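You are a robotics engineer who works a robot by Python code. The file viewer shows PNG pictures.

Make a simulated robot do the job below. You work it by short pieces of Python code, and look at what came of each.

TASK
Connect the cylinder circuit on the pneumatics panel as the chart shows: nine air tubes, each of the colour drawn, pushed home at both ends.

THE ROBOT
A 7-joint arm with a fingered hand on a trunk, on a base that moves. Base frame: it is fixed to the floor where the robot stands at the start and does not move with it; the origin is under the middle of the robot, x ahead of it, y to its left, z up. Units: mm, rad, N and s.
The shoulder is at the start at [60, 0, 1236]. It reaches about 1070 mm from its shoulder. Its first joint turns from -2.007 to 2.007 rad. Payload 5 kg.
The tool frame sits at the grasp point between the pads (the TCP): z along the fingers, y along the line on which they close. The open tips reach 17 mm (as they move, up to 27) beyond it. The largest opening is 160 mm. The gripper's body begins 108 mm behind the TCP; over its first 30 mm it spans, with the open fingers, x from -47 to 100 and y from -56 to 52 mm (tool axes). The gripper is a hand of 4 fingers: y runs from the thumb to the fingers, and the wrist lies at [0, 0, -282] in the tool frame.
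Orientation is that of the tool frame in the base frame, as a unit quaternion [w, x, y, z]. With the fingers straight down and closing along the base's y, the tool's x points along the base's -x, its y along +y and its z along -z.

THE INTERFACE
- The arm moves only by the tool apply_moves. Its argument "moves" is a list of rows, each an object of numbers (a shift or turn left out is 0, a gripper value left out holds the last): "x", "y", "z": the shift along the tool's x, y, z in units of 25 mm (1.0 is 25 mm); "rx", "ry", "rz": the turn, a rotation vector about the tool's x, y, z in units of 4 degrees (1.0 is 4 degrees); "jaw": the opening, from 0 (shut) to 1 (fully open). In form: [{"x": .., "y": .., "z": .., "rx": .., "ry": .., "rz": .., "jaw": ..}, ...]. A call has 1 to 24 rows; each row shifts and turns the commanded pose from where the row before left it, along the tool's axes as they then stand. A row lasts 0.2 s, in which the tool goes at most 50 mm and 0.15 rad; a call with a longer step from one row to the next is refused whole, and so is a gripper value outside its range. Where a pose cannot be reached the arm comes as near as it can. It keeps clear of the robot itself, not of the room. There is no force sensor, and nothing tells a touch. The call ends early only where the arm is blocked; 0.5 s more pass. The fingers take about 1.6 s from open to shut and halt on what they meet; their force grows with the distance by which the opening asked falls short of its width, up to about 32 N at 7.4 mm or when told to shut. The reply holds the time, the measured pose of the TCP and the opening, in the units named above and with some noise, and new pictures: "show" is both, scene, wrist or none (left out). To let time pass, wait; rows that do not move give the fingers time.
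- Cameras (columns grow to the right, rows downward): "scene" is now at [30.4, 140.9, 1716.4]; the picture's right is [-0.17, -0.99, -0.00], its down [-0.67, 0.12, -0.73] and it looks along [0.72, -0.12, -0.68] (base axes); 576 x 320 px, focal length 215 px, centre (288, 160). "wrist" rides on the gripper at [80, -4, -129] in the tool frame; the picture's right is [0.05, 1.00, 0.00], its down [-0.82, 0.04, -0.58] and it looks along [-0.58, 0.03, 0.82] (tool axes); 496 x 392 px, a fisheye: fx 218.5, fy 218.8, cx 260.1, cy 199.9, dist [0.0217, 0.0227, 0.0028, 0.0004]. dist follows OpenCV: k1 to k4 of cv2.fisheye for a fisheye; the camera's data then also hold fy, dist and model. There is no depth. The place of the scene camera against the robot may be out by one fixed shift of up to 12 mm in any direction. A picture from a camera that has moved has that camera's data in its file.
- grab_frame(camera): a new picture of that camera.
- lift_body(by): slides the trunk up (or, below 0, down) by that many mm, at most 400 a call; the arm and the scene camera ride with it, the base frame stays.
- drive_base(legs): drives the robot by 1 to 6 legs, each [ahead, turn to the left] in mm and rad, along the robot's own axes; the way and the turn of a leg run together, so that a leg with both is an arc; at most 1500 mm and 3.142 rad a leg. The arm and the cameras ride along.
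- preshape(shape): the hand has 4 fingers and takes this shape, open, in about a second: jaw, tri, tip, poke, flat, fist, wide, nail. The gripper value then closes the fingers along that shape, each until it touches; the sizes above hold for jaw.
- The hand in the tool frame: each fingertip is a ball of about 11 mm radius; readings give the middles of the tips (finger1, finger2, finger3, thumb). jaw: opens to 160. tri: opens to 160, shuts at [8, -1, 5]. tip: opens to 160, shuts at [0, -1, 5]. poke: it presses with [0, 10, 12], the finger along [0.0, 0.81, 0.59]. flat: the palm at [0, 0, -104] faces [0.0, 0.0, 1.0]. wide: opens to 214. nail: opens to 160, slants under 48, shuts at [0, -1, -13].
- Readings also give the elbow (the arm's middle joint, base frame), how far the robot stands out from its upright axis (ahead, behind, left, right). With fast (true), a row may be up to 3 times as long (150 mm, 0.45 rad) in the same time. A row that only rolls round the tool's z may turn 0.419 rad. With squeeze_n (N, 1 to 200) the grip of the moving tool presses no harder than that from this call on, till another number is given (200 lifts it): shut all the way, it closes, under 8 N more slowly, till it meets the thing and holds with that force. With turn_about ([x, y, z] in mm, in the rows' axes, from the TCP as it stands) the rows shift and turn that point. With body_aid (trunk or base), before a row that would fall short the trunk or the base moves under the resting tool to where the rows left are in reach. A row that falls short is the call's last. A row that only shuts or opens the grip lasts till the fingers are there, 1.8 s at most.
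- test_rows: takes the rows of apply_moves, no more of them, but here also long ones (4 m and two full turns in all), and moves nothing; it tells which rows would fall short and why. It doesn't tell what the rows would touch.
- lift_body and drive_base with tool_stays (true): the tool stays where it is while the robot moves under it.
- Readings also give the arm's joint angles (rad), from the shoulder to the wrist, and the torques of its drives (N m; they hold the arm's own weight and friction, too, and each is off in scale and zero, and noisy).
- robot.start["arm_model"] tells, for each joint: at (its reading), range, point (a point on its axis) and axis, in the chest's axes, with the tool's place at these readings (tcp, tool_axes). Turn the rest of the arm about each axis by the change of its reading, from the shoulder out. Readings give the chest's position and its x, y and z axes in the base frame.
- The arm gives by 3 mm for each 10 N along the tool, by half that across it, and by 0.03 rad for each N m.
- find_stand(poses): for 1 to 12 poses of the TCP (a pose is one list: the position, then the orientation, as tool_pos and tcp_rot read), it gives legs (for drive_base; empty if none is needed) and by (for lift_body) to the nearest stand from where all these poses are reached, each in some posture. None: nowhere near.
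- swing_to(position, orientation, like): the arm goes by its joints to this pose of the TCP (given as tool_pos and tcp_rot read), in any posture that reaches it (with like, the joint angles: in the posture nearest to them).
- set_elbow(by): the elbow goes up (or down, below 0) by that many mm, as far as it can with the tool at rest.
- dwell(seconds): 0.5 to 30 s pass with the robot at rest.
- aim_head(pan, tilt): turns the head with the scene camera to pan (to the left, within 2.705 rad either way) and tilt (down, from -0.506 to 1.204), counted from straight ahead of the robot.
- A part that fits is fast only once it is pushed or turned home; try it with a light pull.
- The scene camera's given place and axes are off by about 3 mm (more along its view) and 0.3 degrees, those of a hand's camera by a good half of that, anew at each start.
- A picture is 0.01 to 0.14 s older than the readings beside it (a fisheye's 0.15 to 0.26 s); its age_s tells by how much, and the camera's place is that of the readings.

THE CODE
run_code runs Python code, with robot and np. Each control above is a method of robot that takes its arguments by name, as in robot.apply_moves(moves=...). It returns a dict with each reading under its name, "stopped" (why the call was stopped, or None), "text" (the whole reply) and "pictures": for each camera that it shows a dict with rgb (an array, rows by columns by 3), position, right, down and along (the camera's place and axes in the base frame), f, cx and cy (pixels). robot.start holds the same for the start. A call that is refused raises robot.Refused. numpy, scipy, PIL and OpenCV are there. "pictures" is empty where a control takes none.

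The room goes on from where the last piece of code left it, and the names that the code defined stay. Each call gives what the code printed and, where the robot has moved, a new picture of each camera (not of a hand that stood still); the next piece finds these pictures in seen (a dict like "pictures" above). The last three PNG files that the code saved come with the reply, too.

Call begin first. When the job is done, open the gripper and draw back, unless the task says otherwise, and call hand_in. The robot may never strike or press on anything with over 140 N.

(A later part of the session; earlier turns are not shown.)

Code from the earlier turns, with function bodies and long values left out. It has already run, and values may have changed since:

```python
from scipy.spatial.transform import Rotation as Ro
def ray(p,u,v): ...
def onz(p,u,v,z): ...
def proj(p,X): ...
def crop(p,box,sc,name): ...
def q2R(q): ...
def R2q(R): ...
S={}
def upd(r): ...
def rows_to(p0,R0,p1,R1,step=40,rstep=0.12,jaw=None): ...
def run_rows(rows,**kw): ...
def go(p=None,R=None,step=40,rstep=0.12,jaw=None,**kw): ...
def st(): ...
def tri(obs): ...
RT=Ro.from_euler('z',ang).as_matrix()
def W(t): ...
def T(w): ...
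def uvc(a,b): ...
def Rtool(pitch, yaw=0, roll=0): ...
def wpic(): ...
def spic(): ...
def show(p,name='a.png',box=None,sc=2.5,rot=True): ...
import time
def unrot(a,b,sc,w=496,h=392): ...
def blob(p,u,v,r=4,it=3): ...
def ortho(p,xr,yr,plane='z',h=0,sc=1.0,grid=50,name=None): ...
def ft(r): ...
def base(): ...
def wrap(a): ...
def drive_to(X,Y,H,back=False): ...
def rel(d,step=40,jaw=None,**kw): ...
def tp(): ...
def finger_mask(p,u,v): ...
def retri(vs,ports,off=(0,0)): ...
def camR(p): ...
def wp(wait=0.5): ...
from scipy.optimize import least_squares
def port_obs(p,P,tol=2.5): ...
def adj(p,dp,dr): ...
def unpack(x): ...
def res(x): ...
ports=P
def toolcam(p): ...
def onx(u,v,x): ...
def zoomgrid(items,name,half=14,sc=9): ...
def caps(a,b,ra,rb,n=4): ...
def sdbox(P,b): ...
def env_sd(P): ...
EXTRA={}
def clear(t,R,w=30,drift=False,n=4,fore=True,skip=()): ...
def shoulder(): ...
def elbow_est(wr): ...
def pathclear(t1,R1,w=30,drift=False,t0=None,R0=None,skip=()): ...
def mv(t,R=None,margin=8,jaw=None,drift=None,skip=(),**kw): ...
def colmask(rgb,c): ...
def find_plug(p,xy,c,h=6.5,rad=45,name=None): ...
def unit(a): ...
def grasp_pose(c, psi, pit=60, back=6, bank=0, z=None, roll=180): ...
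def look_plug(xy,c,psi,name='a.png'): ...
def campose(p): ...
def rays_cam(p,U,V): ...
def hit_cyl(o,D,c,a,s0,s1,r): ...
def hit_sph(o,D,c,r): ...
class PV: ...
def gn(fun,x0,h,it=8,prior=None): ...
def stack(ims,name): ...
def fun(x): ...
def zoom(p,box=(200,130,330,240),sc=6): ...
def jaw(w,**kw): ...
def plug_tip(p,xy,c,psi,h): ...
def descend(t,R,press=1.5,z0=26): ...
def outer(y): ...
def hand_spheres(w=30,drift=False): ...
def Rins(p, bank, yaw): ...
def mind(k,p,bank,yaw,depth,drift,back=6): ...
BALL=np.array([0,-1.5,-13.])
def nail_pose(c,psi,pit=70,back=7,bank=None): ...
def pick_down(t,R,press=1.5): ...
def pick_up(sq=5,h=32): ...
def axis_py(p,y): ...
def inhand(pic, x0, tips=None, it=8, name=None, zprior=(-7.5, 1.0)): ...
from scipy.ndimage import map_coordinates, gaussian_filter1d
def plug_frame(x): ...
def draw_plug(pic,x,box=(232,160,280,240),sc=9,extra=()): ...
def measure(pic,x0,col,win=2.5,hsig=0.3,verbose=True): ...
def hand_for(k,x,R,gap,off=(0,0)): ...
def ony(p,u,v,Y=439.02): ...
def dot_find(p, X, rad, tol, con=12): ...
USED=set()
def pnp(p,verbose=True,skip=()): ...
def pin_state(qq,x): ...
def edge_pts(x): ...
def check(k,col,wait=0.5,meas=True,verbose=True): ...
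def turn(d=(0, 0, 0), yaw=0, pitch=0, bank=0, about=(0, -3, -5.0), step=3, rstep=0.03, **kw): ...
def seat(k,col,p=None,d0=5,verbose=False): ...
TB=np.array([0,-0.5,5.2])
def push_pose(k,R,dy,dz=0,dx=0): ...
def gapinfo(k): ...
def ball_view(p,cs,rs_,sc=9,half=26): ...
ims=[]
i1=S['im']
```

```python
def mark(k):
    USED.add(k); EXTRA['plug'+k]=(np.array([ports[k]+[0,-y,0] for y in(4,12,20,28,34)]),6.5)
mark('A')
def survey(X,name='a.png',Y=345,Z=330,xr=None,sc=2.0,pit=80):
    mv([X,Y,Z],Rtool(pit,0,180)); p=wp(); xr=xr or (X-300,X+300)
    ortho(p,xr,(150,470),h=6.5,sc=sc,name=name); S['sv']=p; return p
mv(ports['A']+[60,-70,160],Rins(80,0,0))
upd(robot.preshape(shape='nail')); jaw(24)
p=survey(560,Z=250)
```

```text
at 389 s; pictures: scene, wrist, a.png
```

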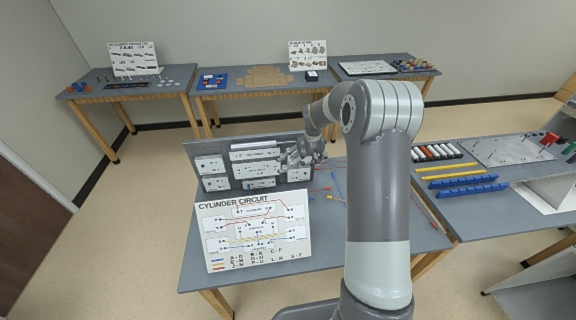

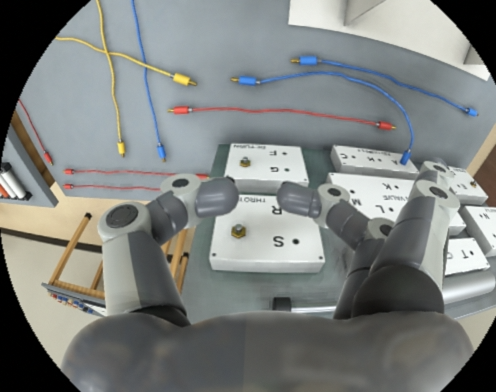

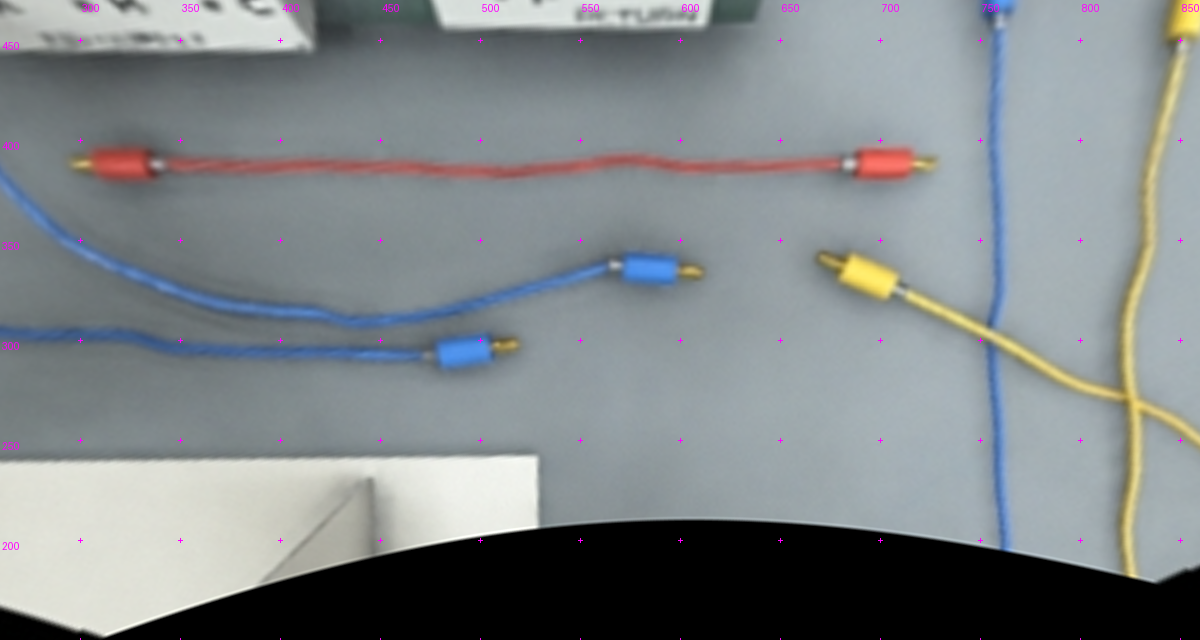

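```python
def sweep(p0,p1,psi=90,pit=85,bank=4,z=1.8,roll=180):
    R=Ro.from_rotvec(RT@unit(psi)*np.radians(bank)).as_matrix()@Rtool(pit,psi-90,roll); Rt=RT.T@R
    off=-Rt@BALL; off[2]=-min((Rt@[0,12,-12.])[2]-11.7,(Rt@[0,-15,-14.])[2]-13.3,(Rt@[0,-44,-16.])[2]-14)+z
    sk=('table','cbase'); t0=np.r_[p0,0]+off; t1=np.r_[p1,0]+off
    mv(t0+[0,0,60],R,jaw=4/160,skip=sk); mv(t0+[0,0,12],R,step=15,skip=sk); p=wp(); cp,_=campose(p); rel(t0-cp,step=4)
    c=pathclear(t1,R,6,False,skip=sk); assert c[0]>5,c
    rel(t1-t0,step=6); rel(np.r_[(np.array(p0)-p1)/np.linalg.norm(np.array(p0)-p1)*6,0]); rel([0,0,50],step=20)
sweep([583,364],[583,306])
jaw(24); mv([590,345,110],Rtool(80,0,180)); p=wp(); ortho(p,(430,760),(220,420),h=6.5,sc=3.5,name='a.png')
```

```text
at 400 s; pictures: scene, wrist, a.png
```

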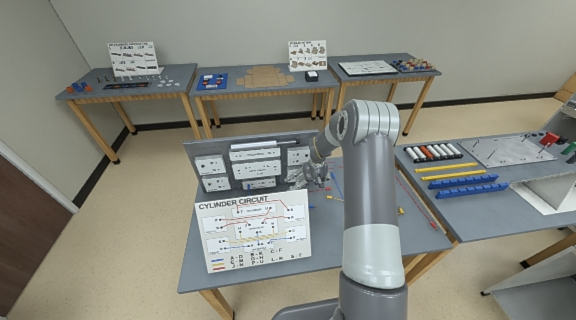

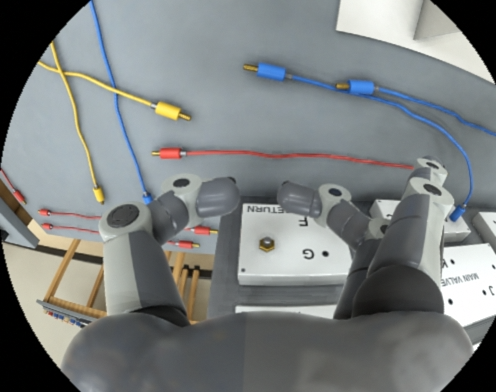

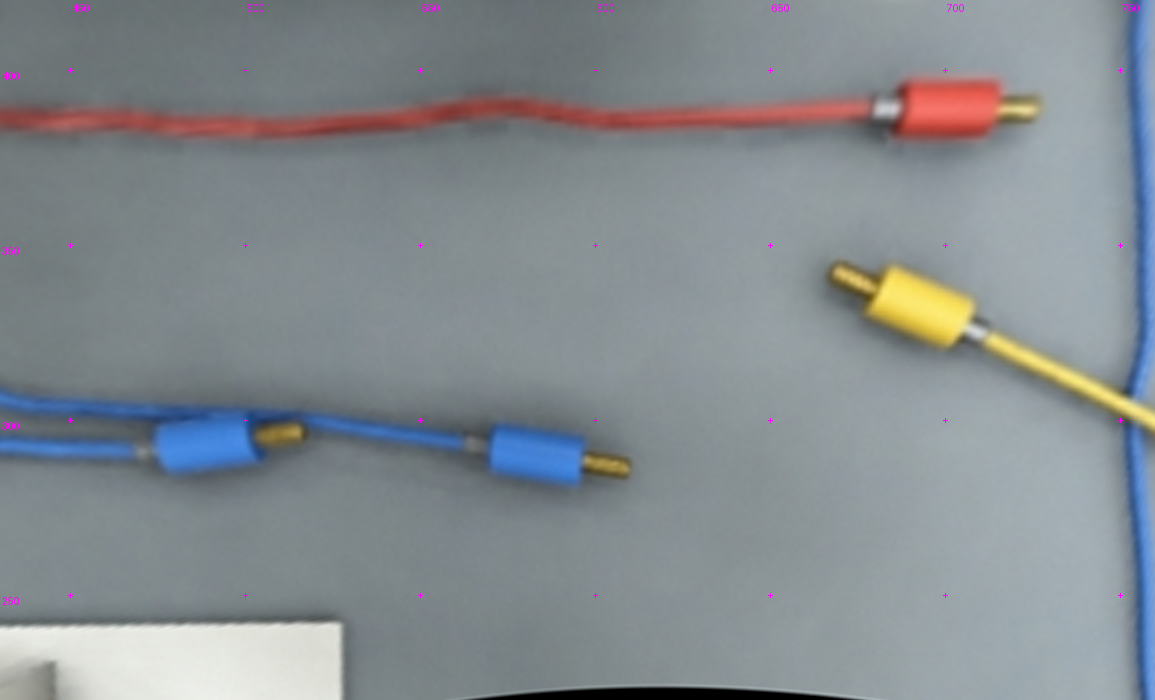

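```python
def best_att(k,p=69,depth=5,back=7,h=10,drift=True,banks=range(-20,61,4),yaws=(0,2,4,6,8,10),shape='nail'):
    out=[]
    for yw in yaws:
        L=[]
        for bk in banks:
            R=Rins(p,bk,yw); t=hand_for(k,[back,-3.5,h,p,0],R,-depth); c=clear(t,R,5,drift,n=1,fore=False)[0]
            t2=hand_for(k,[back,-3.5,h,p,0],R,20); c=min(c,clear(t2,R,5,drift,n=1,fore=False)[0]); L.append((c[0],bk,c[1],c[2]))
        L.sort(reverse=True); print('yaw',yw,L[:3])
best_att('D')
def pick(xy,col,psi,pit=69,back=7,bank=None,hover=(0,80),close=True,sq=15):
    t,R=nail_pose(xy,psi,pit,back,bank)
    mv(t+unit(psi)*hover[0]+[0,0,hover[1]],R,jaw=24/160)
    f=look_plug(xy,col,psi); S['f']=f
    t,R=nail_pose(f['c']-0.7*unit(f['ang'])[:2],f['ang'],pit,back,bank)
    p=pick_down(t,R); S['pre']=p; S['h']=9.0
    x,im=measure(p,[back,-2,9,pit,0],col); S['x']=x; S['im']=im
def grab(col,sq=15,h=24):
    q=pick_up(h=h); S['drift']='both'; jaw(0,squeeze_n=sq); q=wp(1.2); print(ft(S['r'])); S['h']=10.
    S['x'],im=measure(q,[S['x'][0],-3.3,10,S['x'][3],0],col); return im
mv([590,320,130],Rtool(75,-50,180))
pick([583,290],'b',-7); stack([S['im']],'b.png')
```

```text
yaw 0 [(-1.3, 52, 'f3', 'start'), (-1.9, 56, 'f3', 'thrL'), (-3.4, 60, 'f3', 'thrL')]
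yaw 2 [(-0.2, 56, 'f3', 'thrL'), (-1.3, 52, 'f3', 'start'), (-1.5, 60, 'f3', 'thrL')]
yaw 4 [(2.1, 56, 'f3', 'thrL'), (0.3, 60, 'f3', 'thrL'), (-1.4, 52, 'f3', 'start')]
yaw 6 [(2.9, 56, 'f3', 'start'), (2.4, 60, 'f3', 'thrL'), (-0.6, 52, 'f3', 'start')]
yaw 8 [(4.2, 60, 'f3', 'thrL'), (4.1, 56, 'f3', 'start'), (1.1, 52, 'f3', 'start')]
yaw 10 [(6.6, 60, 'f3', 'thrL'), (5.8, 56, 'f3', 'start'), (3.3, 52, 'f3', 'start')]
Traceback (most recent call last):
  File "code67", line 21, in <module>
    mv([590,320,130],Rtool(75,-50,180))
    ~~^^^^^^^^^^^^^^^^^^^^^^^^^^^^^^^^^
  File "code26", line 69, in mv
    if c[0]<margin: raise RuntimeError(f'path not clear {c}')
                    ^^^^^^^^^^^^^^^^^^^^^^^^^^^^^^^^^^^^^^^^^
RuntimeError: path not clear (0.8, 'f3', 'thrR', np.float64(1.0))
at 400 s; pictures: none, as the robot has not moved
```

```python
best_att('D',depth=3,banks=range(-16,30,4),yaws=(7,9))
best_att('D',depth=5,drift=109,banks=range(-16,30,4),yaws=(7,9))
mv([610,330,130],Rtool(80,0,180)); mv([620,295,120],Rtool(75,-45,180)); mv([600,290,100],Rtool(72,-90,180))
pick([583,290],'b',-7); stack([S['im']],'b.png')
```

```text
yaw 7 [(0.4, -12, 'f3', 'k1'), (-0.1, -16, 'f3', 'start'), (-1.3, -8, 'f3', 'k1')]
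yaw 9 [(2.4, -16, 'f3', 'start'), (1.7, -12, 'f3', 'k1'), (0.4, 28, 'f3', 'start')]
yaw 7 [(7.1, -16, 'f3', 'k1'), (5.7, 12, 'f3', 'start'), (5.6, -12, 'f3', 'k1')]
yaw 9 [(7.9, -16, 'f3', 'k1'), (7.3, 16, 'f3', 'start'), (6.8, 12, 'f3', 'k1')]
Traceback (most recent call last):
  File "code68", line 4, in <module>
    mv([610,330,130],Rtool(80,0,180)); mv([620,295,120],Rtool(75,-45,180)); mv([600,290,100],Rtool(72,-90,180))
                                       ~~^^^^^^^^^^^^^^^^^^^^^^^^^^^^^^^^^
  File "code26", line 69, in mv
    if c[0]<margin: raise RuntimeError(f'path not clear {c}')
                    ^^^^^^^^^^^^^^^^^^^^^^^^^^^^^^^^^^^^^^^^^
RuntimeError: path not clear (5.3, 'cam', 'chart', np.float64(1.0))
at 401 s; pictures: scene, wrist
```

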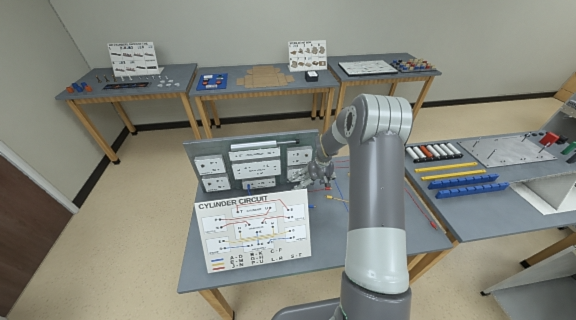

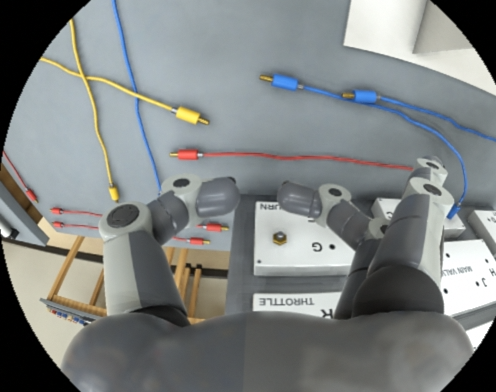

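```python
def batch_clear(ts,Rs,L,skip=()):
    Rt=np.einsum('ji,njk->nik',RT,Rs); Pp=(np.einsum('nij,mj->nmi',Rt,L[:,:3])+ts[:,None]).reshape(-1,3)
    E=env_sd(Pp); D=np.min([v for k,v in E.items() if k not in skip],0)
    for k,(pts,r_) in EXTRA.items():
        if k in skip: continue
        lo=pts.min(0)-70; hi=pts.max(0)+70; m=np.all((Pp>lo)&(Pp<hi),1)
        if m.any(): D[m]=np.minimum(D[m],np.linalg.norm(Pp[m][:,None]-pts[None],axis=2).min(1)-r_)
    return (D.reshape(len(ts),-1)-L[:,3]).min(1)
def seg(t0,R0,t1,R1,ds=14):
    rv=Ro.from_matrix(R0.T@R1).as_rotvec(); n=int(max(np.linalg.norm(t1-t0)/ds,np.linalg.norm(rv)*200/ds))+2; s=np.linspace(0,1,n)
    return t0+(t1-t0)*s[:,None],R0@Ro.from_rotvec(rv*s[:,None]).as_matrix()
def plan(t1,R1,w=None,margin=10,zmin=None,zmax=None,tries=400,skip=(),held=False,seed=0,Rvia=None):
    rng=np.random.default_rng(seed); t0=T(S['p']); R0=S['R']; t1=np.array(t1,float)
    L,N=hand_spheres(S['r']['width'] if w is None else w,S.get('drift',False))
    if held:
        c,a,n=plug_frame(S['x']); L=np.vstack([L,[*(c+a*24),3],[*(c+a*8),7]])
    ends=batch_clear(np.array([t0,t1]),np.array([R0,R1]),L,skip); m=min(margin,ends.min()-1)
    zmin=min(t0[2],t1[2]) if zmin is None else zmin; zmax=max(t0[2],t1[2])+80 if zmax is None else zmax; sh=shoulder()
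    def ok(path):
        for (a,Ra),(b,Rb) in zip(path[:-1],path[1:]):
            ts,Rs=seg(a,Ra,b,Rb); need=np.minimum(margin,m+0.3*np.minimum(np.linalg.norm(ts-t0,axis=1),np.linalg.norm(ts-t1,axis=1)))
            if np.linalg.norm(b+RT.T@Rb@[0,0,-282.]-sh)>772 or np.any(batch_clear(ts,Rs,L,skip)<need): return False
        return True
    def length(path): return sum(np.linalg.norm(b-a)+150*Ro.from_matrix(Ra.T@Rb).magnitude() for (a,Ra),(b,Rb) in zip(path[:-1],path[1:]))
    if ok([(t0,R0),(t1,R1)]): return [(t1,R1)]
    rv=Ro.from_matrix(R0.T@R1).as_rotvec(); cands=[]
    for i in range(tries*8):
        k=1+i%3; ss=np.sort(rng.uniform(0,1,k)); sr=np.sort(np.clip(ss+rng.normal(0,.3,k),0,1)); sg=rng.choice([15,35,70]); path=[(t0,R0)]
        for s,r_ in zip(ss,sr):
            t=t0+(t1-t0)*s+rng.normal(0,sg,3); t[2]=np.clip(t[2],zmin,zmax)
            Rv=R0@Ro.from_rotvec(rv*r_).as_matrix()@Ro.from_rotvec([rng.normal(0,.06),rng.normal(0,.12),0]).as_matrix(); path.append((t,Rv))
        path.append((t1,R1)); cands.append(path)
    vias=[v for p_ in cands for v in p_[1:-1]]; C=np.concatenate([batch_clear(np.array([v[0] for v in vias[i:i+500]]),np.array([v[1] for v in vias[i:i+500]]),L,skip) for i in range(0,len(vias),500)]); good={id(v[0]) for v,c in zip(vias,C) if c>margin+2}
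    cands=sorted([p_ for p_ in cands if all(id(v[0]) in good for v in p_[1:-1])],key=length)
    for p_ in cands[:tries]:
        if ok(p_): return p_[1:]
    raise RuntimeError(f'no plan; ends {ends}, cands {len(cands)}')
def nav(t1,R1,jaw_=None,step=30,rstep=0.1,**kw):
    if jaw_ is not None: jaw(jaw_)
    path=plan(t1,R1,**kw)
    if len(path)>1: print('via',[np.round(t).tolist() for t,_ in path[:-1]])
    for t,R in path:
        rows=rows_to(S['p'],S['R'],W(t),R,step,rstep); tr=robot.test_rows(moves=rows_to(S['p'],S['R'],W(t),R,60,0.14)[:24])
        if 'every row is in reach' not in tr['text']: raise RuntimeError(tr['text'])
        r=go(W(t),R,step=step,rstep=rstep)
        if r.get('stopped'): raise RuntimeError('stopped')
def pick(xy,col,psi,pit=69,back=7,bank=None,hover=(0,80)):
    t,R=nail_pose(xy,psi,pit,back,bank)
    nav(t+unit(psi)*hover[0]+[0,0,hover[1]],R,jaw_=24)
    f=look_plug(xy,col,psi); S['f']=f
    t,R=nail_pose(f['c']-0.7*unit(f['ang'])[:2],f['ang'],pit,back,bank)
    p=pick_down(t,R); S['pre']=p; S['h']=9.0
    x,im=measure(p,[back,-2,9,pit,0],col); S['x']=x; S['im']=im
t_=time.time()
pick([583,290],'b',-7); stack([S['im']],'b.png'); print(time.time()-t_)
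```

```text
via [[601.0, 292.0, 101.0]]
plug [585.  289.4] -8.5 29.1 14.7
Traceback (most recent call last):
  File "code69", line 56, in <module>
    pick([583,290],'b',-7); stack([S['im']],'b.png'); print(time.time()-t_)
    ~~~~^^^^^^^^^^^^^^^^^^
  File "code69", line 53, in pick
    p=pick_down(t,R); S['pre']=p; S['h']=9.0
  File "code42", line 11, in pick_down
    mv(t+[0,0,40],R,skip=('table','cbase')); mv(t+[0,0,14],R,skip=('table','cbase'),step=15)
    ~~^^^^^^^^^^^^^^^^^^^^^^^^^^^^^^^^^^^^^
  File "code26", line 69, in mv
    if c[0]<margin: raise RuntimeError(f'path not clear {c}')
                    ^^^^^^^^^^^^^^^^^^^^^^^^^^^^^^^^^^^^^^^^^
RuntimeError: path not clear (0.2, 'f1', 'k3', np.float64(0.25))
at 406 s; pictures: scene, wrist, a.png
```

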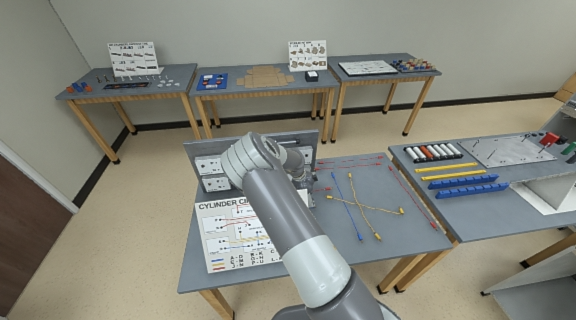

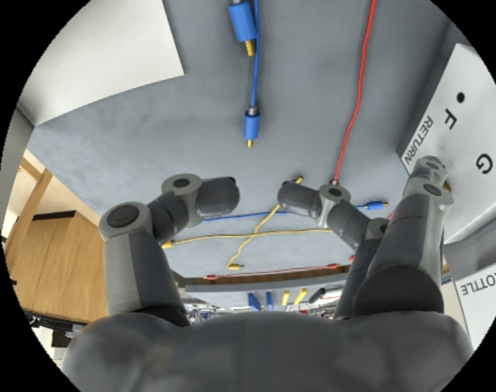

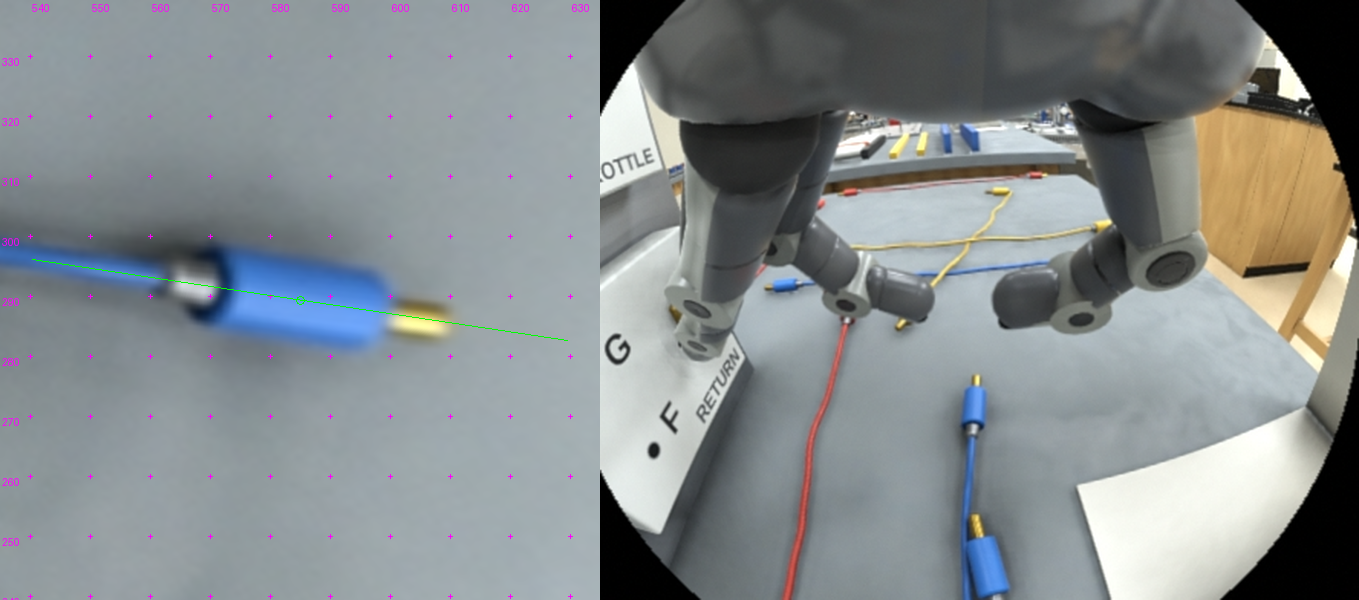

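```python
f=S['f']; t,R=nail_pose(f['c']-0.7*unit(f['ang'])[:2],f['ang'],69,7)
rel([0,-16,0],step=8); mv(t+[0,-16,40],R,skip=('table','cbase'),step=15)
def pick2(t,R,col,pit=69,back=7):
    p=pick_down(t,R); S['pre']=p; S['h']=9.0
    x,im=measure(p,[back,-2,9,pit,0],col); S['x']=x; S['im']=im
pick2(t,R,'b'); qq=pnp(S['pre']); print(campose(qq)[0]-t); stack([S['im']],'b.png')
```

```text
Traceback (most recent call last):
  File "code70", line 7, in <module>
    pick2(t,R,'b'); qq=pnp(S['pre']); print(campose(qq)[0]-t); stack([S['im']],'b.png')
    ~~~~~^^^^^^^^^
  File "code70", line 5, in pick2
    p=pick_down(t,R); S['pre']=p; S['h']=9.0
  File "code42", line 11, in pick_down
    mv(t+[0,0,40],R,skip=('table','cbase')); mv(t+[0,0,14],R,skip=('table','cbase'),step=15)
    ~~^^^^^^^^^^^^^^^^^^^^^^^^^^^^^^^^^^^^^
  File "code26", line 69, in mv
    if c[0]<margin: raise RuntimeError(f'path not clear {c}')
                    ^^^^^^^^^^^^^^^^^^^^^^^^^^^^^^^^^^^^^^^^^
RuntimeError: path not clear (7.8, 'f1', 'ret', np.float64(1.0))
at 408 s; pictures: scene, wrist
```

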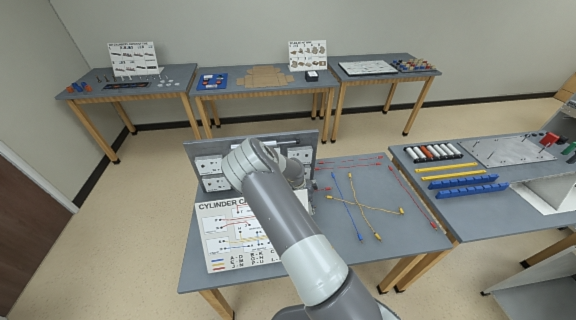

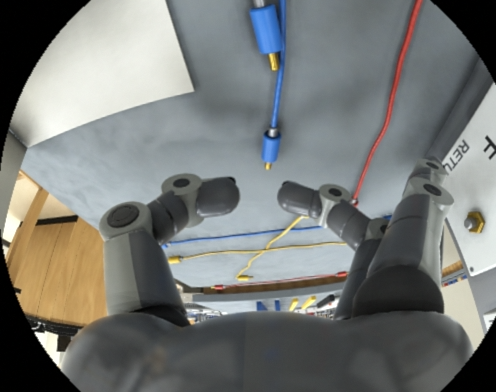

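```python
def pick_down(t,R,press=1.5):
    sk=('table','cbase')
    if T(S['p'])[2]>t[2]+45: mv(t+[0,0,32],R,skip=sk,margin=5,step=25)
    mv(t+[0,0,16],R,skip=sk,step=12,margin=5)
    p=wp(); cp,_=campose(p); cp=0.65*cp+0.35*T(S['p']); rel(t-cp-[0,0,press],step=4)
    p=wp(); print('down',np.round(campose(p)[0]-t,1),np.round(T(S['p'])-t,1),S['r']['joint torques']); return p
pick2(t,R,'b'); qq=pnp(S['pre']); print(campose(qq)[0]-t); stack([S['im']],'b.png')
```

```text
down [ 0.4 -0.  -0.6] [ 1.6 -1.3  0.3] [-3.51, -26.01, -7.6, -6.23, 0.21, -0.55, 0.07]
plug in hand [ 5.6 -1.8  9.  69.4 -0.5] res [ 0.7 -0.9 -2.1  3.   0.  -0. ] w 6.6 19.6
pnp [0.3 0.4 0.5] {}
[ 0.825  0.46  -0.008]
at 411 s; pictures: scene, wrist, b.png
```

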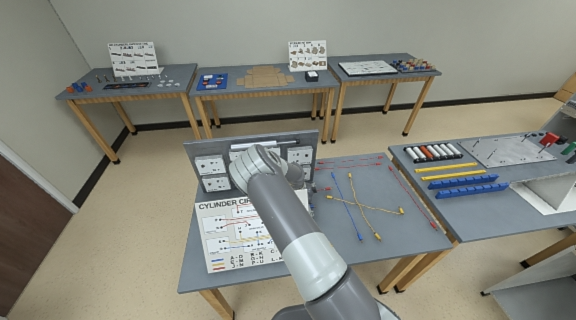

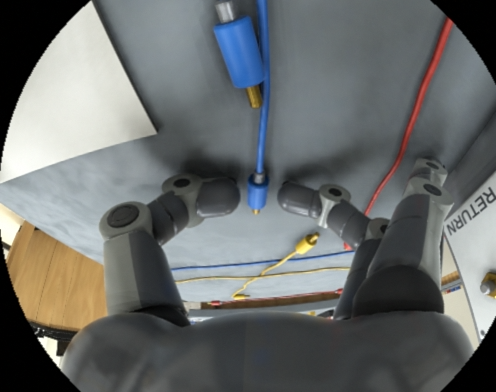

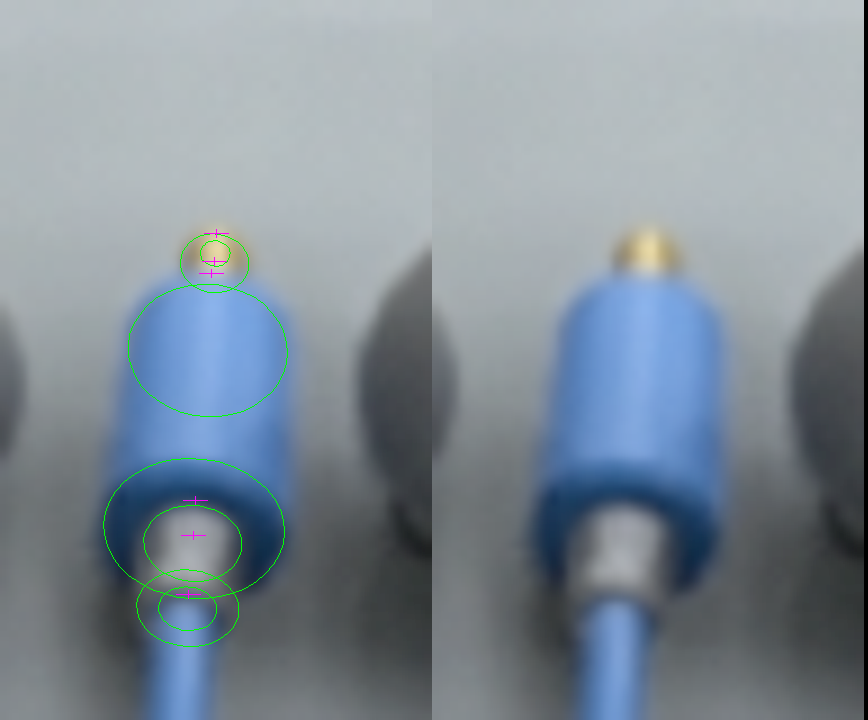

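```python
i1=grab('b')
rel([-25,-3,25],step=10)
R=Rins(S['x'][3],12,9); t=hand_for('D',S['x'],R,22); print(t)
nav([470,305,95],Ro.from_rotvec([0,0,np.radians(10)]).as_matrix()@S['R'],step=15,held=True)
nav(t+[25,-8,45],R,step=15,rstep=0.06,held=True,zmax=150); p=wp(); S['x'],i2=measure(p,S['x'],'b',win=4); stack([i1,i2],'b.png'); print(ft(S['r']))
```

```text
(412.7, 8.6, [[30, 120, -11], [-1, 13, -12], [-30, 120, -11], [0, -18, -15]])
(414.8, 6.5, [[29, 110, -4], [0, 13, -11], [-30, 111, -3], [1, -18, -14]])
(416.6, 5.7, [[30, 95, 6], [0, 12, -11], [-31, 95, 4], [1, -18, -14]])
plug in hand [ 6.  -3.4 10.  64.7 -0.1] res [ 1.3 -7.2 -1.8  5.1  0.  -0. ] w 12.4 19.5
[156.015 389.415  60.214]
via [[522.0, 283.0, 79.0]]
Traceback (most recent call last):
  File "code72", line 6, in <module>
    nav(t+[25,-8,45],R,step=15,rstep=0.06,held=True,zmax=150); p=wp(); S['x'],i2=measure(p,S['x'],'b',win=4); stack([i1,i2],'b.png'); print(ft(S['r']))
    ~~~^^^^^^^^^^^^^^^^^^^^^^^^^^^^^^^^^^^^^^^^^^^^^^^^^^^^^^
  File "code69", line 41, in nav
    path=plan(t1,R1,**kw)
  File "code69", line 38, in plan
    raise RuntimeError(f'no plan; ends {ends}, cands {len(cands)}')
RuntimeError: no plan; ends [ 0.459 28.364], cands 146
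at 420 s; pictures: scene, wrist
```

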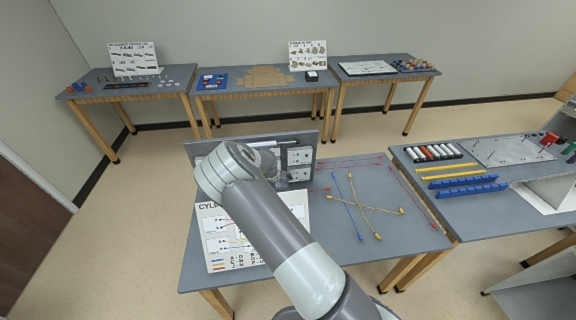

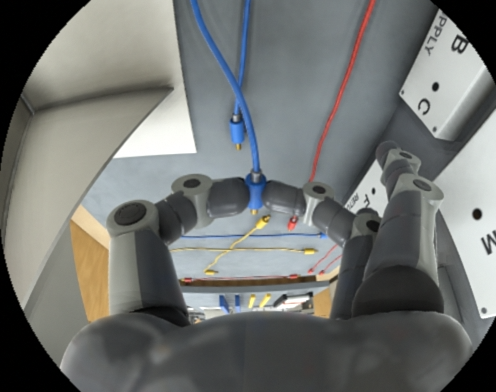

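```python
S['drift']=True; print(ft(S['r']),clear(T(S['p']),S['R'],5,True))
_nav=nav
def nav(t1,R1,jaw_=None,endmin=5,**kw):
    if jaw_ is not None: jaw(jaw_)
    c=clear(np.array(t1,float),R1,S['r']['width'],S.get('drift',False),n=1,skip=kw.get('skip',()))[0]
    if c[0]<endmin: raise RuntimeError(f'end pose not clear {c}')
    _nav(t1,R1,**kw)
p=wp(); S['x'],i1=measure(p,[6,-3.4,10,70,0],'b',win=4)
R=Rins(S['x'][3],12,9); t=hand_for('D',S['x'],R,22); print(t)
nav(t+[25,-8,45],R,step=15,rstep=0.06,held=True,zmax=150); p=wp(); S['x'],i2=measure(p,S['x'],'b',win=4); stack([i1,i2],'b.png'); print(ft(S['r']))
```

```text
(420.4, 5.7, [[30, 95, 6], [0, 12, -11], [-31, 95, 4], [1, -18, -14]]) [(23.8, 'th', 'strut445'), (28.2, 'f3', 'ret'), (31.4, 'f1', 'main'), (32.3, 'f1', 'air')]
plug in hand [ 5.6 -3.4 10.  64.5 -0. ] res [ 1.3 -6.1 -1.8  4.8 -0.  -0. ] w 12.7 19.2
[156.053 389.83   60.217]
via [[394.0, 337.0, 106.0]]
plug in hand [ 4.3 -3.   9.9 66.   0.2] res [ 1.2 -5.1 -1.4  2.9 -0.   0. ] w 11.6 19.1
(429.8, 4.5, [[29, 96, 5], [0, 12, -11], [-29, 94, 4], [1, -17, -14]])
at 430 s; pictures: scene, wrist, b.png
```

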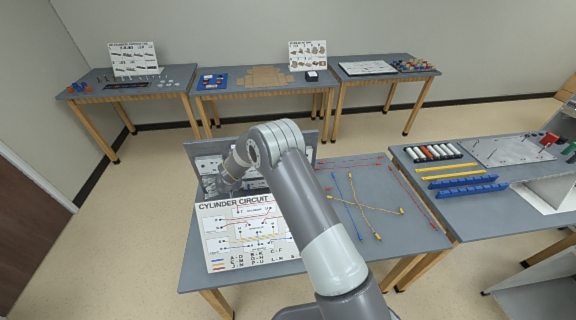

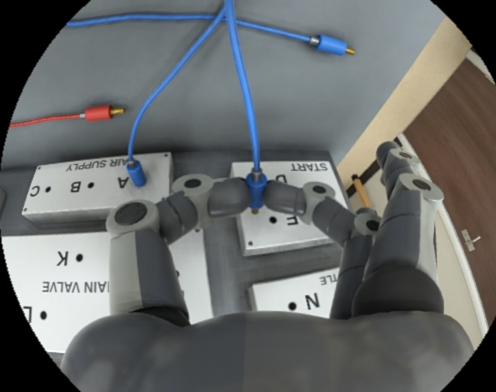

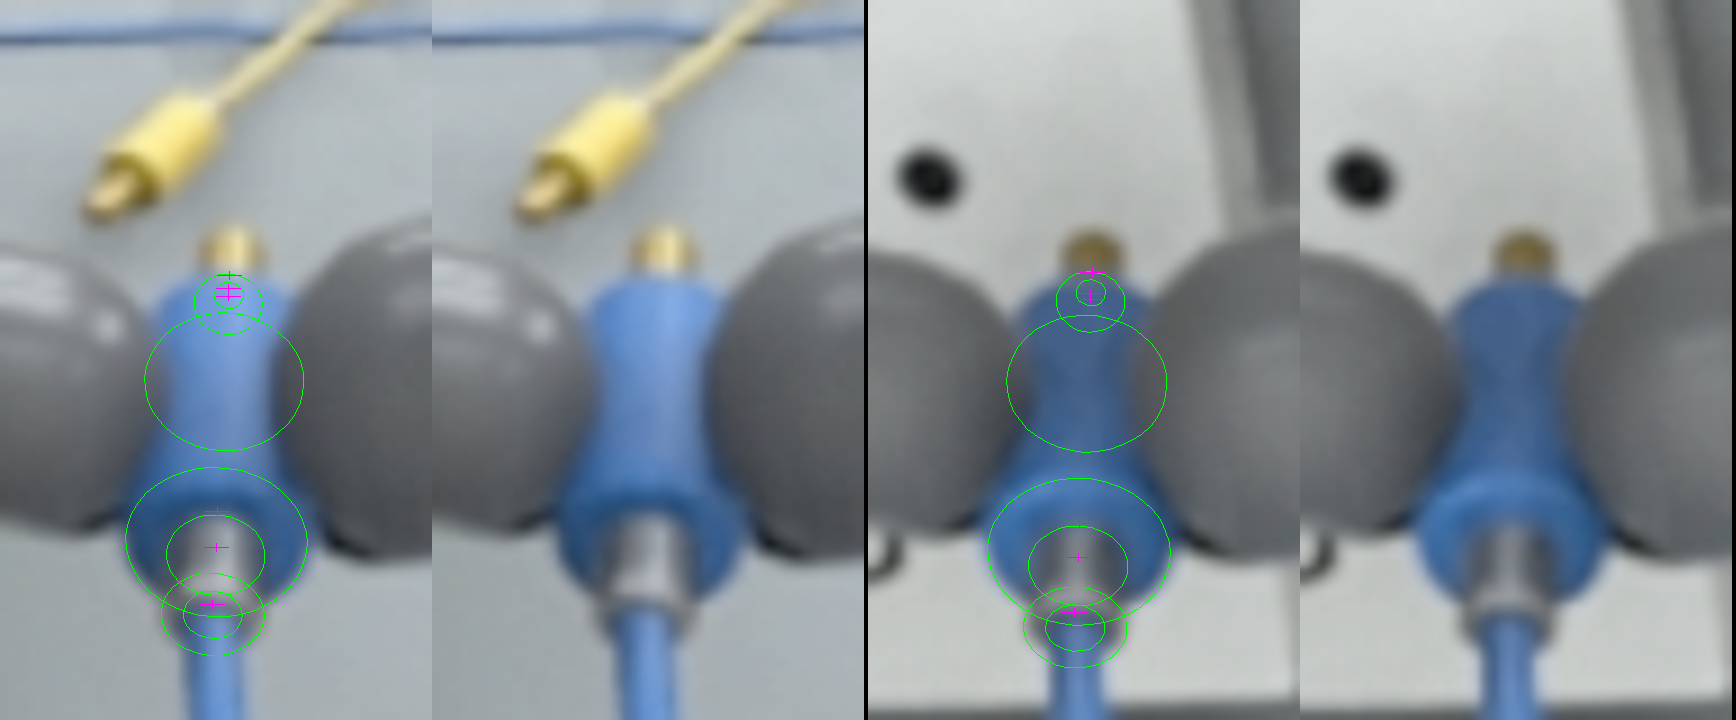

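```python
def sleeveness(C,col):
    s=C.sum(-1)+30
    if col=='b': return np.clip((C[...,2]-C[...,0])/s/0.28,-0.1,1)
    if col=='r': return np.clip((C[...,0]-C[...,1]*1.25)/s/0.25,-0.1,1)
    return np.clip((np.minimum(C[...,0],C[...,1])-C[...,2])/s/0.22,-0.1,1)
def warm(C): return np.clip(((C[...,0]+C[...,1])/2-C[...,2])/(C.sum(-1)+30)/0.13,0,1.2)
def measure(pic,x0,col,win=None,hsig=0.1,verbose=True,useE1=True,prange=(50,135)):
    tc=toolcam(pic); I=pic['rgb'].astype(float); x=np.array(x0,float)
    def samp(UV): return np.stack([map_coordinates(I[...,k],[UV[...,1],UV[...,0]],order=3,mode='nearest') for k in range(3)],-1)
    for it in range(2):
        E=proj(tc,edge_pts(x)); dr=E[0]-E[3]; dr/=np.linalg.norm(dr); lat=np.array([dr[1],-dr[0]]); e0=E[2]; ss=np.arange(-40,65,0.1)
        Cs=samp(e0+ss[:,None,None]*dr+np.array([-2.2,-1,0,1,2.2])[None,:,None]*lat); C=Cs[:,1:4].mean(1)
        gs=gaussian_filter1d(sleeveness(C,col),5,order=1); gw=gaussian_filter1d(warm(Cs).mean(1),5,order=1)
        G=[-gw*useE1,-gs*(col!='y'),gs,-gs]
        if it==0:
            best=(-9,)
            for p_ in np.arange(prange[0],prange[1],1.0):
                Eb=np.array([(proj(tc,edge_pts([b,x[1],x[2],p_,x[4]]))-e0)@dr for b in(-6,12)]); bs=np.arange(-6,12.1,0.4); pos=Eb[0]+(Eb[1]-Eb[0])*((bs+6)/18)[:,None]
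                sc_=sum(np.interp(pos[:,i],ss,gaussian_filter1d(G[i],5)) for i in range(4)); j=sc_.argmax()
                if sc_[j]>best[0]: best=(sc_[j],bs[j],p_)
            x[0],x[3]=best[1:]
        pos=(proj(tc,edge_pts(x))-e0)@dr; obs=np.array([e0+ss[(G[i]*(np.abs(ss-pos[i])<1.8)+1e-9*(np.abs(ss-pos[i])<0.1)).argmax()]*dr for i in range(4)])
        c,a,n=plug_frame(x); lob=[]; tt=np.arange(-15,15.01,0.1)
        for e,fn,hw in((obs[0]-dr*2.8,warm,6),(proj(tc,c-a*12),lambda C:sleeveness(C,col),13)):
            F=fn(samp(e+tt[:,None,None]*lat+np.array([-.7,0,.7])[None,:,None]*dr).mean(1))*(np.abs(tt)<hw); j=np.nonzero(F>0.5*max(F.max(),1e-3))[0]
            l,r_=(tt[j[0]],tt[j[-1]]) if len(j) else (0,0); lob.append((e+lat*(l+r_)/2,r_-l))
        wt=np.array([1.*useE1,0.5*(col!='y'),0.8,0.8])
        def rs(z):
            c,a,n=plug_frame(z)
            return np.r_[((proj(tc,edge_pts(z))-obs)@dr)/0.3*wt,(proj(tc,c+a*24-n*1)-lob[0][0])@lat/0.3,(proj(tc,c-a*12)-lob[1][0])@lat/0.3,(z[2]-x0[2])/hsig,z[4]/5]
        so=least_squares(rs,x,loss='soft_l1'); x=so.x
    if verbose: print('plug in hand',np.round(x,1),'res',np.round(so.fun[:4],1),'w',round(lob[0][1],1),round(lob[1][1],1))
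    return x,draw_plug(pic,x,extra=list(obs)+[l[0] for l in lob])
S['x'],i1=measure(p,[5,-3.2,10,70,0],'b')
R=Rins(S['x'][3],12,9); nav(hand_for('D',S['x'],R,22),R,step=10,held=True)
e,ax=check('D','b'); stack([i1,S['im']],'b.png')
```

```text
plug in hand [ 4.8 -2.9 10.  71.   0. ] res [ 0.4 -1.5 -1.   1.1] w 5.3 20.3
plug in hand [ 4.4 -2.9 10.  71.8  0. ] res [ 0.2 -0.7  0.2 -0.1] w 5.8 22.0
pnp [-0.6 -0.1 -1.3] {'B': 0.1, 'C': 0.2, 'D': 0.0, 'E': 0.1, 'K': 0.2, 'start11': 0.5, 'air00': 0.2}
  tip-port [ -2.88 -21.13   0.61] axis yaw,up [8.8 2.9] (4.5, [[29, 96, 5], [0, 12, -11], [-29, 94, 4], [1, -17, -14]]) [-5.06, -32.33, 2.22, -10.57, 0.49, -1.09, -0.05]
at 433 s; pictures: scene, wrist, b.png
```

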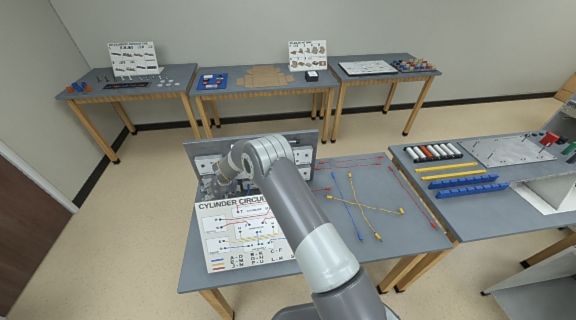

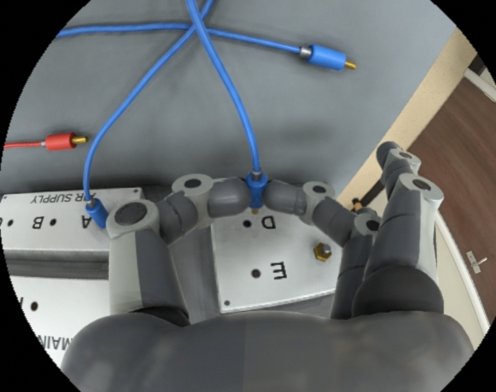

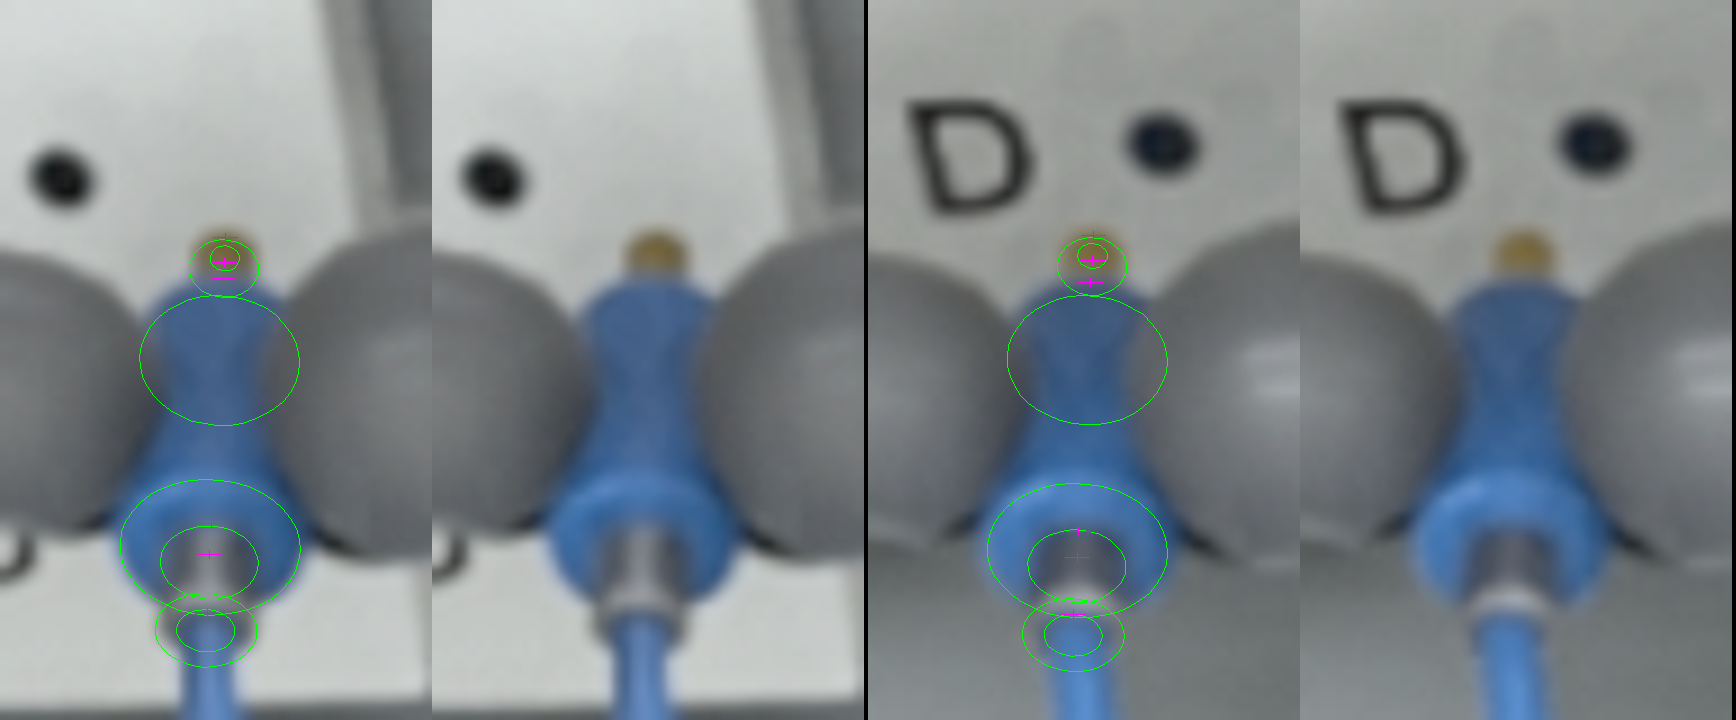

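```python
def cl(n=2):
    cp,cR=campose(S['qq']); y=S['r']['fingertips'][2][1]; return clear(cp,cR,S['r']['width'],float(np.clip(y,95,124)),n=n,fore=False)
def align(k,col,gap,tol=0.5,n=3,e=None,off=(0,0)):
    tgt=np.array([off[0],-gap,off[1]])
    if e is None: e,ax=check(k,col,verbose=False)
    for i in range(n):
        rel(tgt-e,step=4); e,ax=check(k,col,verbose=False); d=e-tgt
        if max(abs(d[0]),abs(d[2]))<tol and abs(d[1])<1.5: break
    print('x',np.round(S['x'],1),cl()); return e,ax
S['h']=10.7
e,ax=align('D','b',8); i1=S['im']
rel([-e[0],5.5,-e[2]],step=2); e,ax=check('D','b'); print(cl()); stack([i1,S['im']],'b.png')
```

```text
tip-port [ -3.02 -20.41   0.15] axis yaw,up [8.7 3.3] (4.5, [[29, 96, 5], [0, 12, -11], [-29, 94, 4], [1, -17, -14]]) [-4.23, -32.44, 1.68, -11.27, 0.59, -1.16, -0.05]
  tip-port [ 0.87 -7.14  1.2 ] axis yaw,up [7.6 6.2] (4.5, [[29, 96, 5], [0, 12, -11], [-29, 94, 4], [1, -17, -14]]) [-4.62, -34.04, 2.91, -10.63, 0.49, -1.13, 0.08]
  tip-port [-0.91 -8.4  -0.43] axis yaw,up [8.4 4.1] (4.5, [[29, 96, 5], [0, 12, -11], [-29, 94, 4], [1, -17, -14]]) [-5.37, -33.89, 2.13, -11.49, 0.57, -1.08, -0.01]
  tip-port [-0.09 -8.41 -0.8 ] axis yaw,up [8.5 3.8] (4.5, [[29, 96, 5], [0, 12, -11], [-29, 94, 4], [1, -17, -14]]) [-3.77, -33.83, 2.09, -11.57, 0.45, -0.98, -0.16]
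x [ 5.  -2.9 10.7 72.6 -0. ] [(3.2, 'f3', 'k1'), (11.6, 'f3', 'start')]
plug in hand [ 4.6 -3.2 10.7 75.8  0.1] res [-0.2  1.   0.  -0.1] w 7.1 23.0
pnp [-0.9  0.2 -1.6] {'B': 0.1, 'E': 0.1, 'start11': 0.5, 'air00': 0.2}
  tip-port [ 0.74 -2.04  1.22] axis yaw,up [7.9 6.9] (4.4, [[29, 96, 5], [0, 12, -11], [-29, 94, 4], [1, -17, -14]]) [-4.93, -34.56, 2.44, -11.03, 0.57, -1.02, -0.05]
[(-2.2, 'f3', 'k1'), (5.5, 'f3', 'start')]
at 438 s; pictures: scene, wrist, b.png
```

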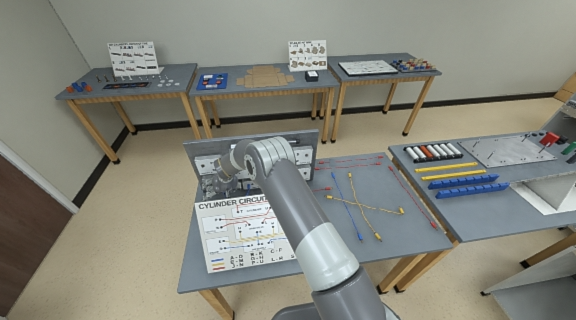

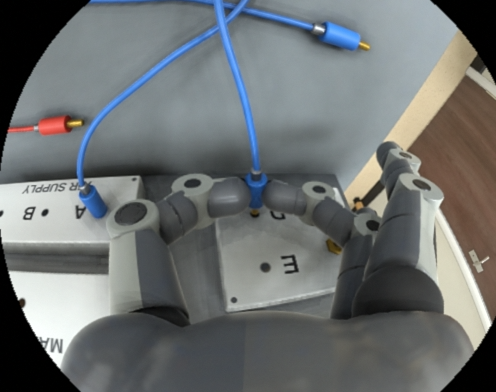

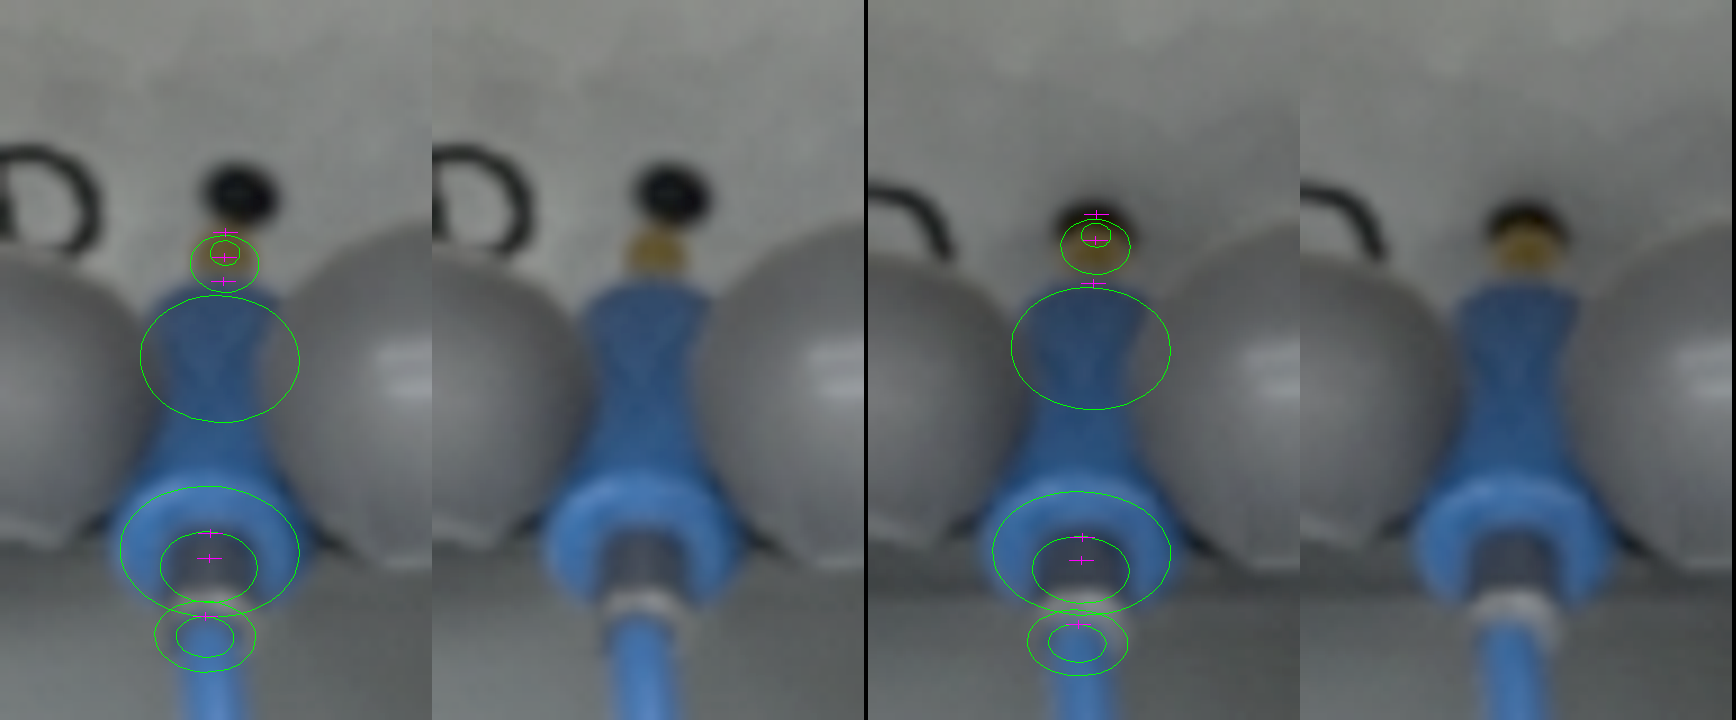

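```python
ims=[]
c,a,n=plug_frame(S['x'])
turn([-0.7,1.5,0],yaw=1.5,about=c+a*27); jaw(0,squeeze_n=4); e,ax=check('D','b',wait=1.2,verbose=False); print(np.round(S['x'],1),cl()); ims.append(S['im'][:,432:])
turn([-1.5,2.5,0.5],step=1.5); e,ax=check('D','b',verbose=False); print(np.round(S['x'],1),cl()); ims.append(S['im'][:,432:])
turn([-1.5,2,0.5],step=1.5); e,ax=check('D','b',verbose=False); print(np.round(S['x'],1),cl()); ims.append(S['im'][:,432:])
stack(ims,'b.png')
```

```text
tip-port [ 0.64 -1.63  1.13] axis yaw,up [9.5 5.8] (4.5, [[29, 109, -3], [0, 12, -11], [-30, 109, -2], [1, -17, -14]]) [-3.88, -33.76, 2.74, -10.46, 0.53, -1.08, -0.15]
[ 4.4 -3.2 10.7 74.8 -0.2] [(9.0, 'f3', 'k1'), (15.0, 'f3', 'start')]
  tip-port [-0.28  0.53  0.44] axis yaw,up [8.5 4. ] (4.8, [[29, 109, -3], [0, 12, -11], [-30, 109, -2], [0, -18, -14]]) [-4.53, -34.74, 2.7, -11.64, 0.53, -1.5, -0.16]
[ 4.1 -3.3 10.7 73.2 -1.4] [(8.7, 'f3', 'k1'), (13.0, 'f3', 'start')]
  tip-port [ 0.66 -2.22  2.55] axis yaw,up [ 6.9 10.2] (4.5, [[29, 109, -3], [0, 12, -11], [-30, 109, -2], [0, -18, -12]]) [-5.06, -34.85, 3.56, -12.24, 0.6, -1.43, -0.15]
[-1.6 -3.9 10.7 79.6 -1.6] [(8.4, 'f3', 'k1'), (11.3, 'f3', 'start')]
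at 443 s; pictures: scene, wrist, b.png
```

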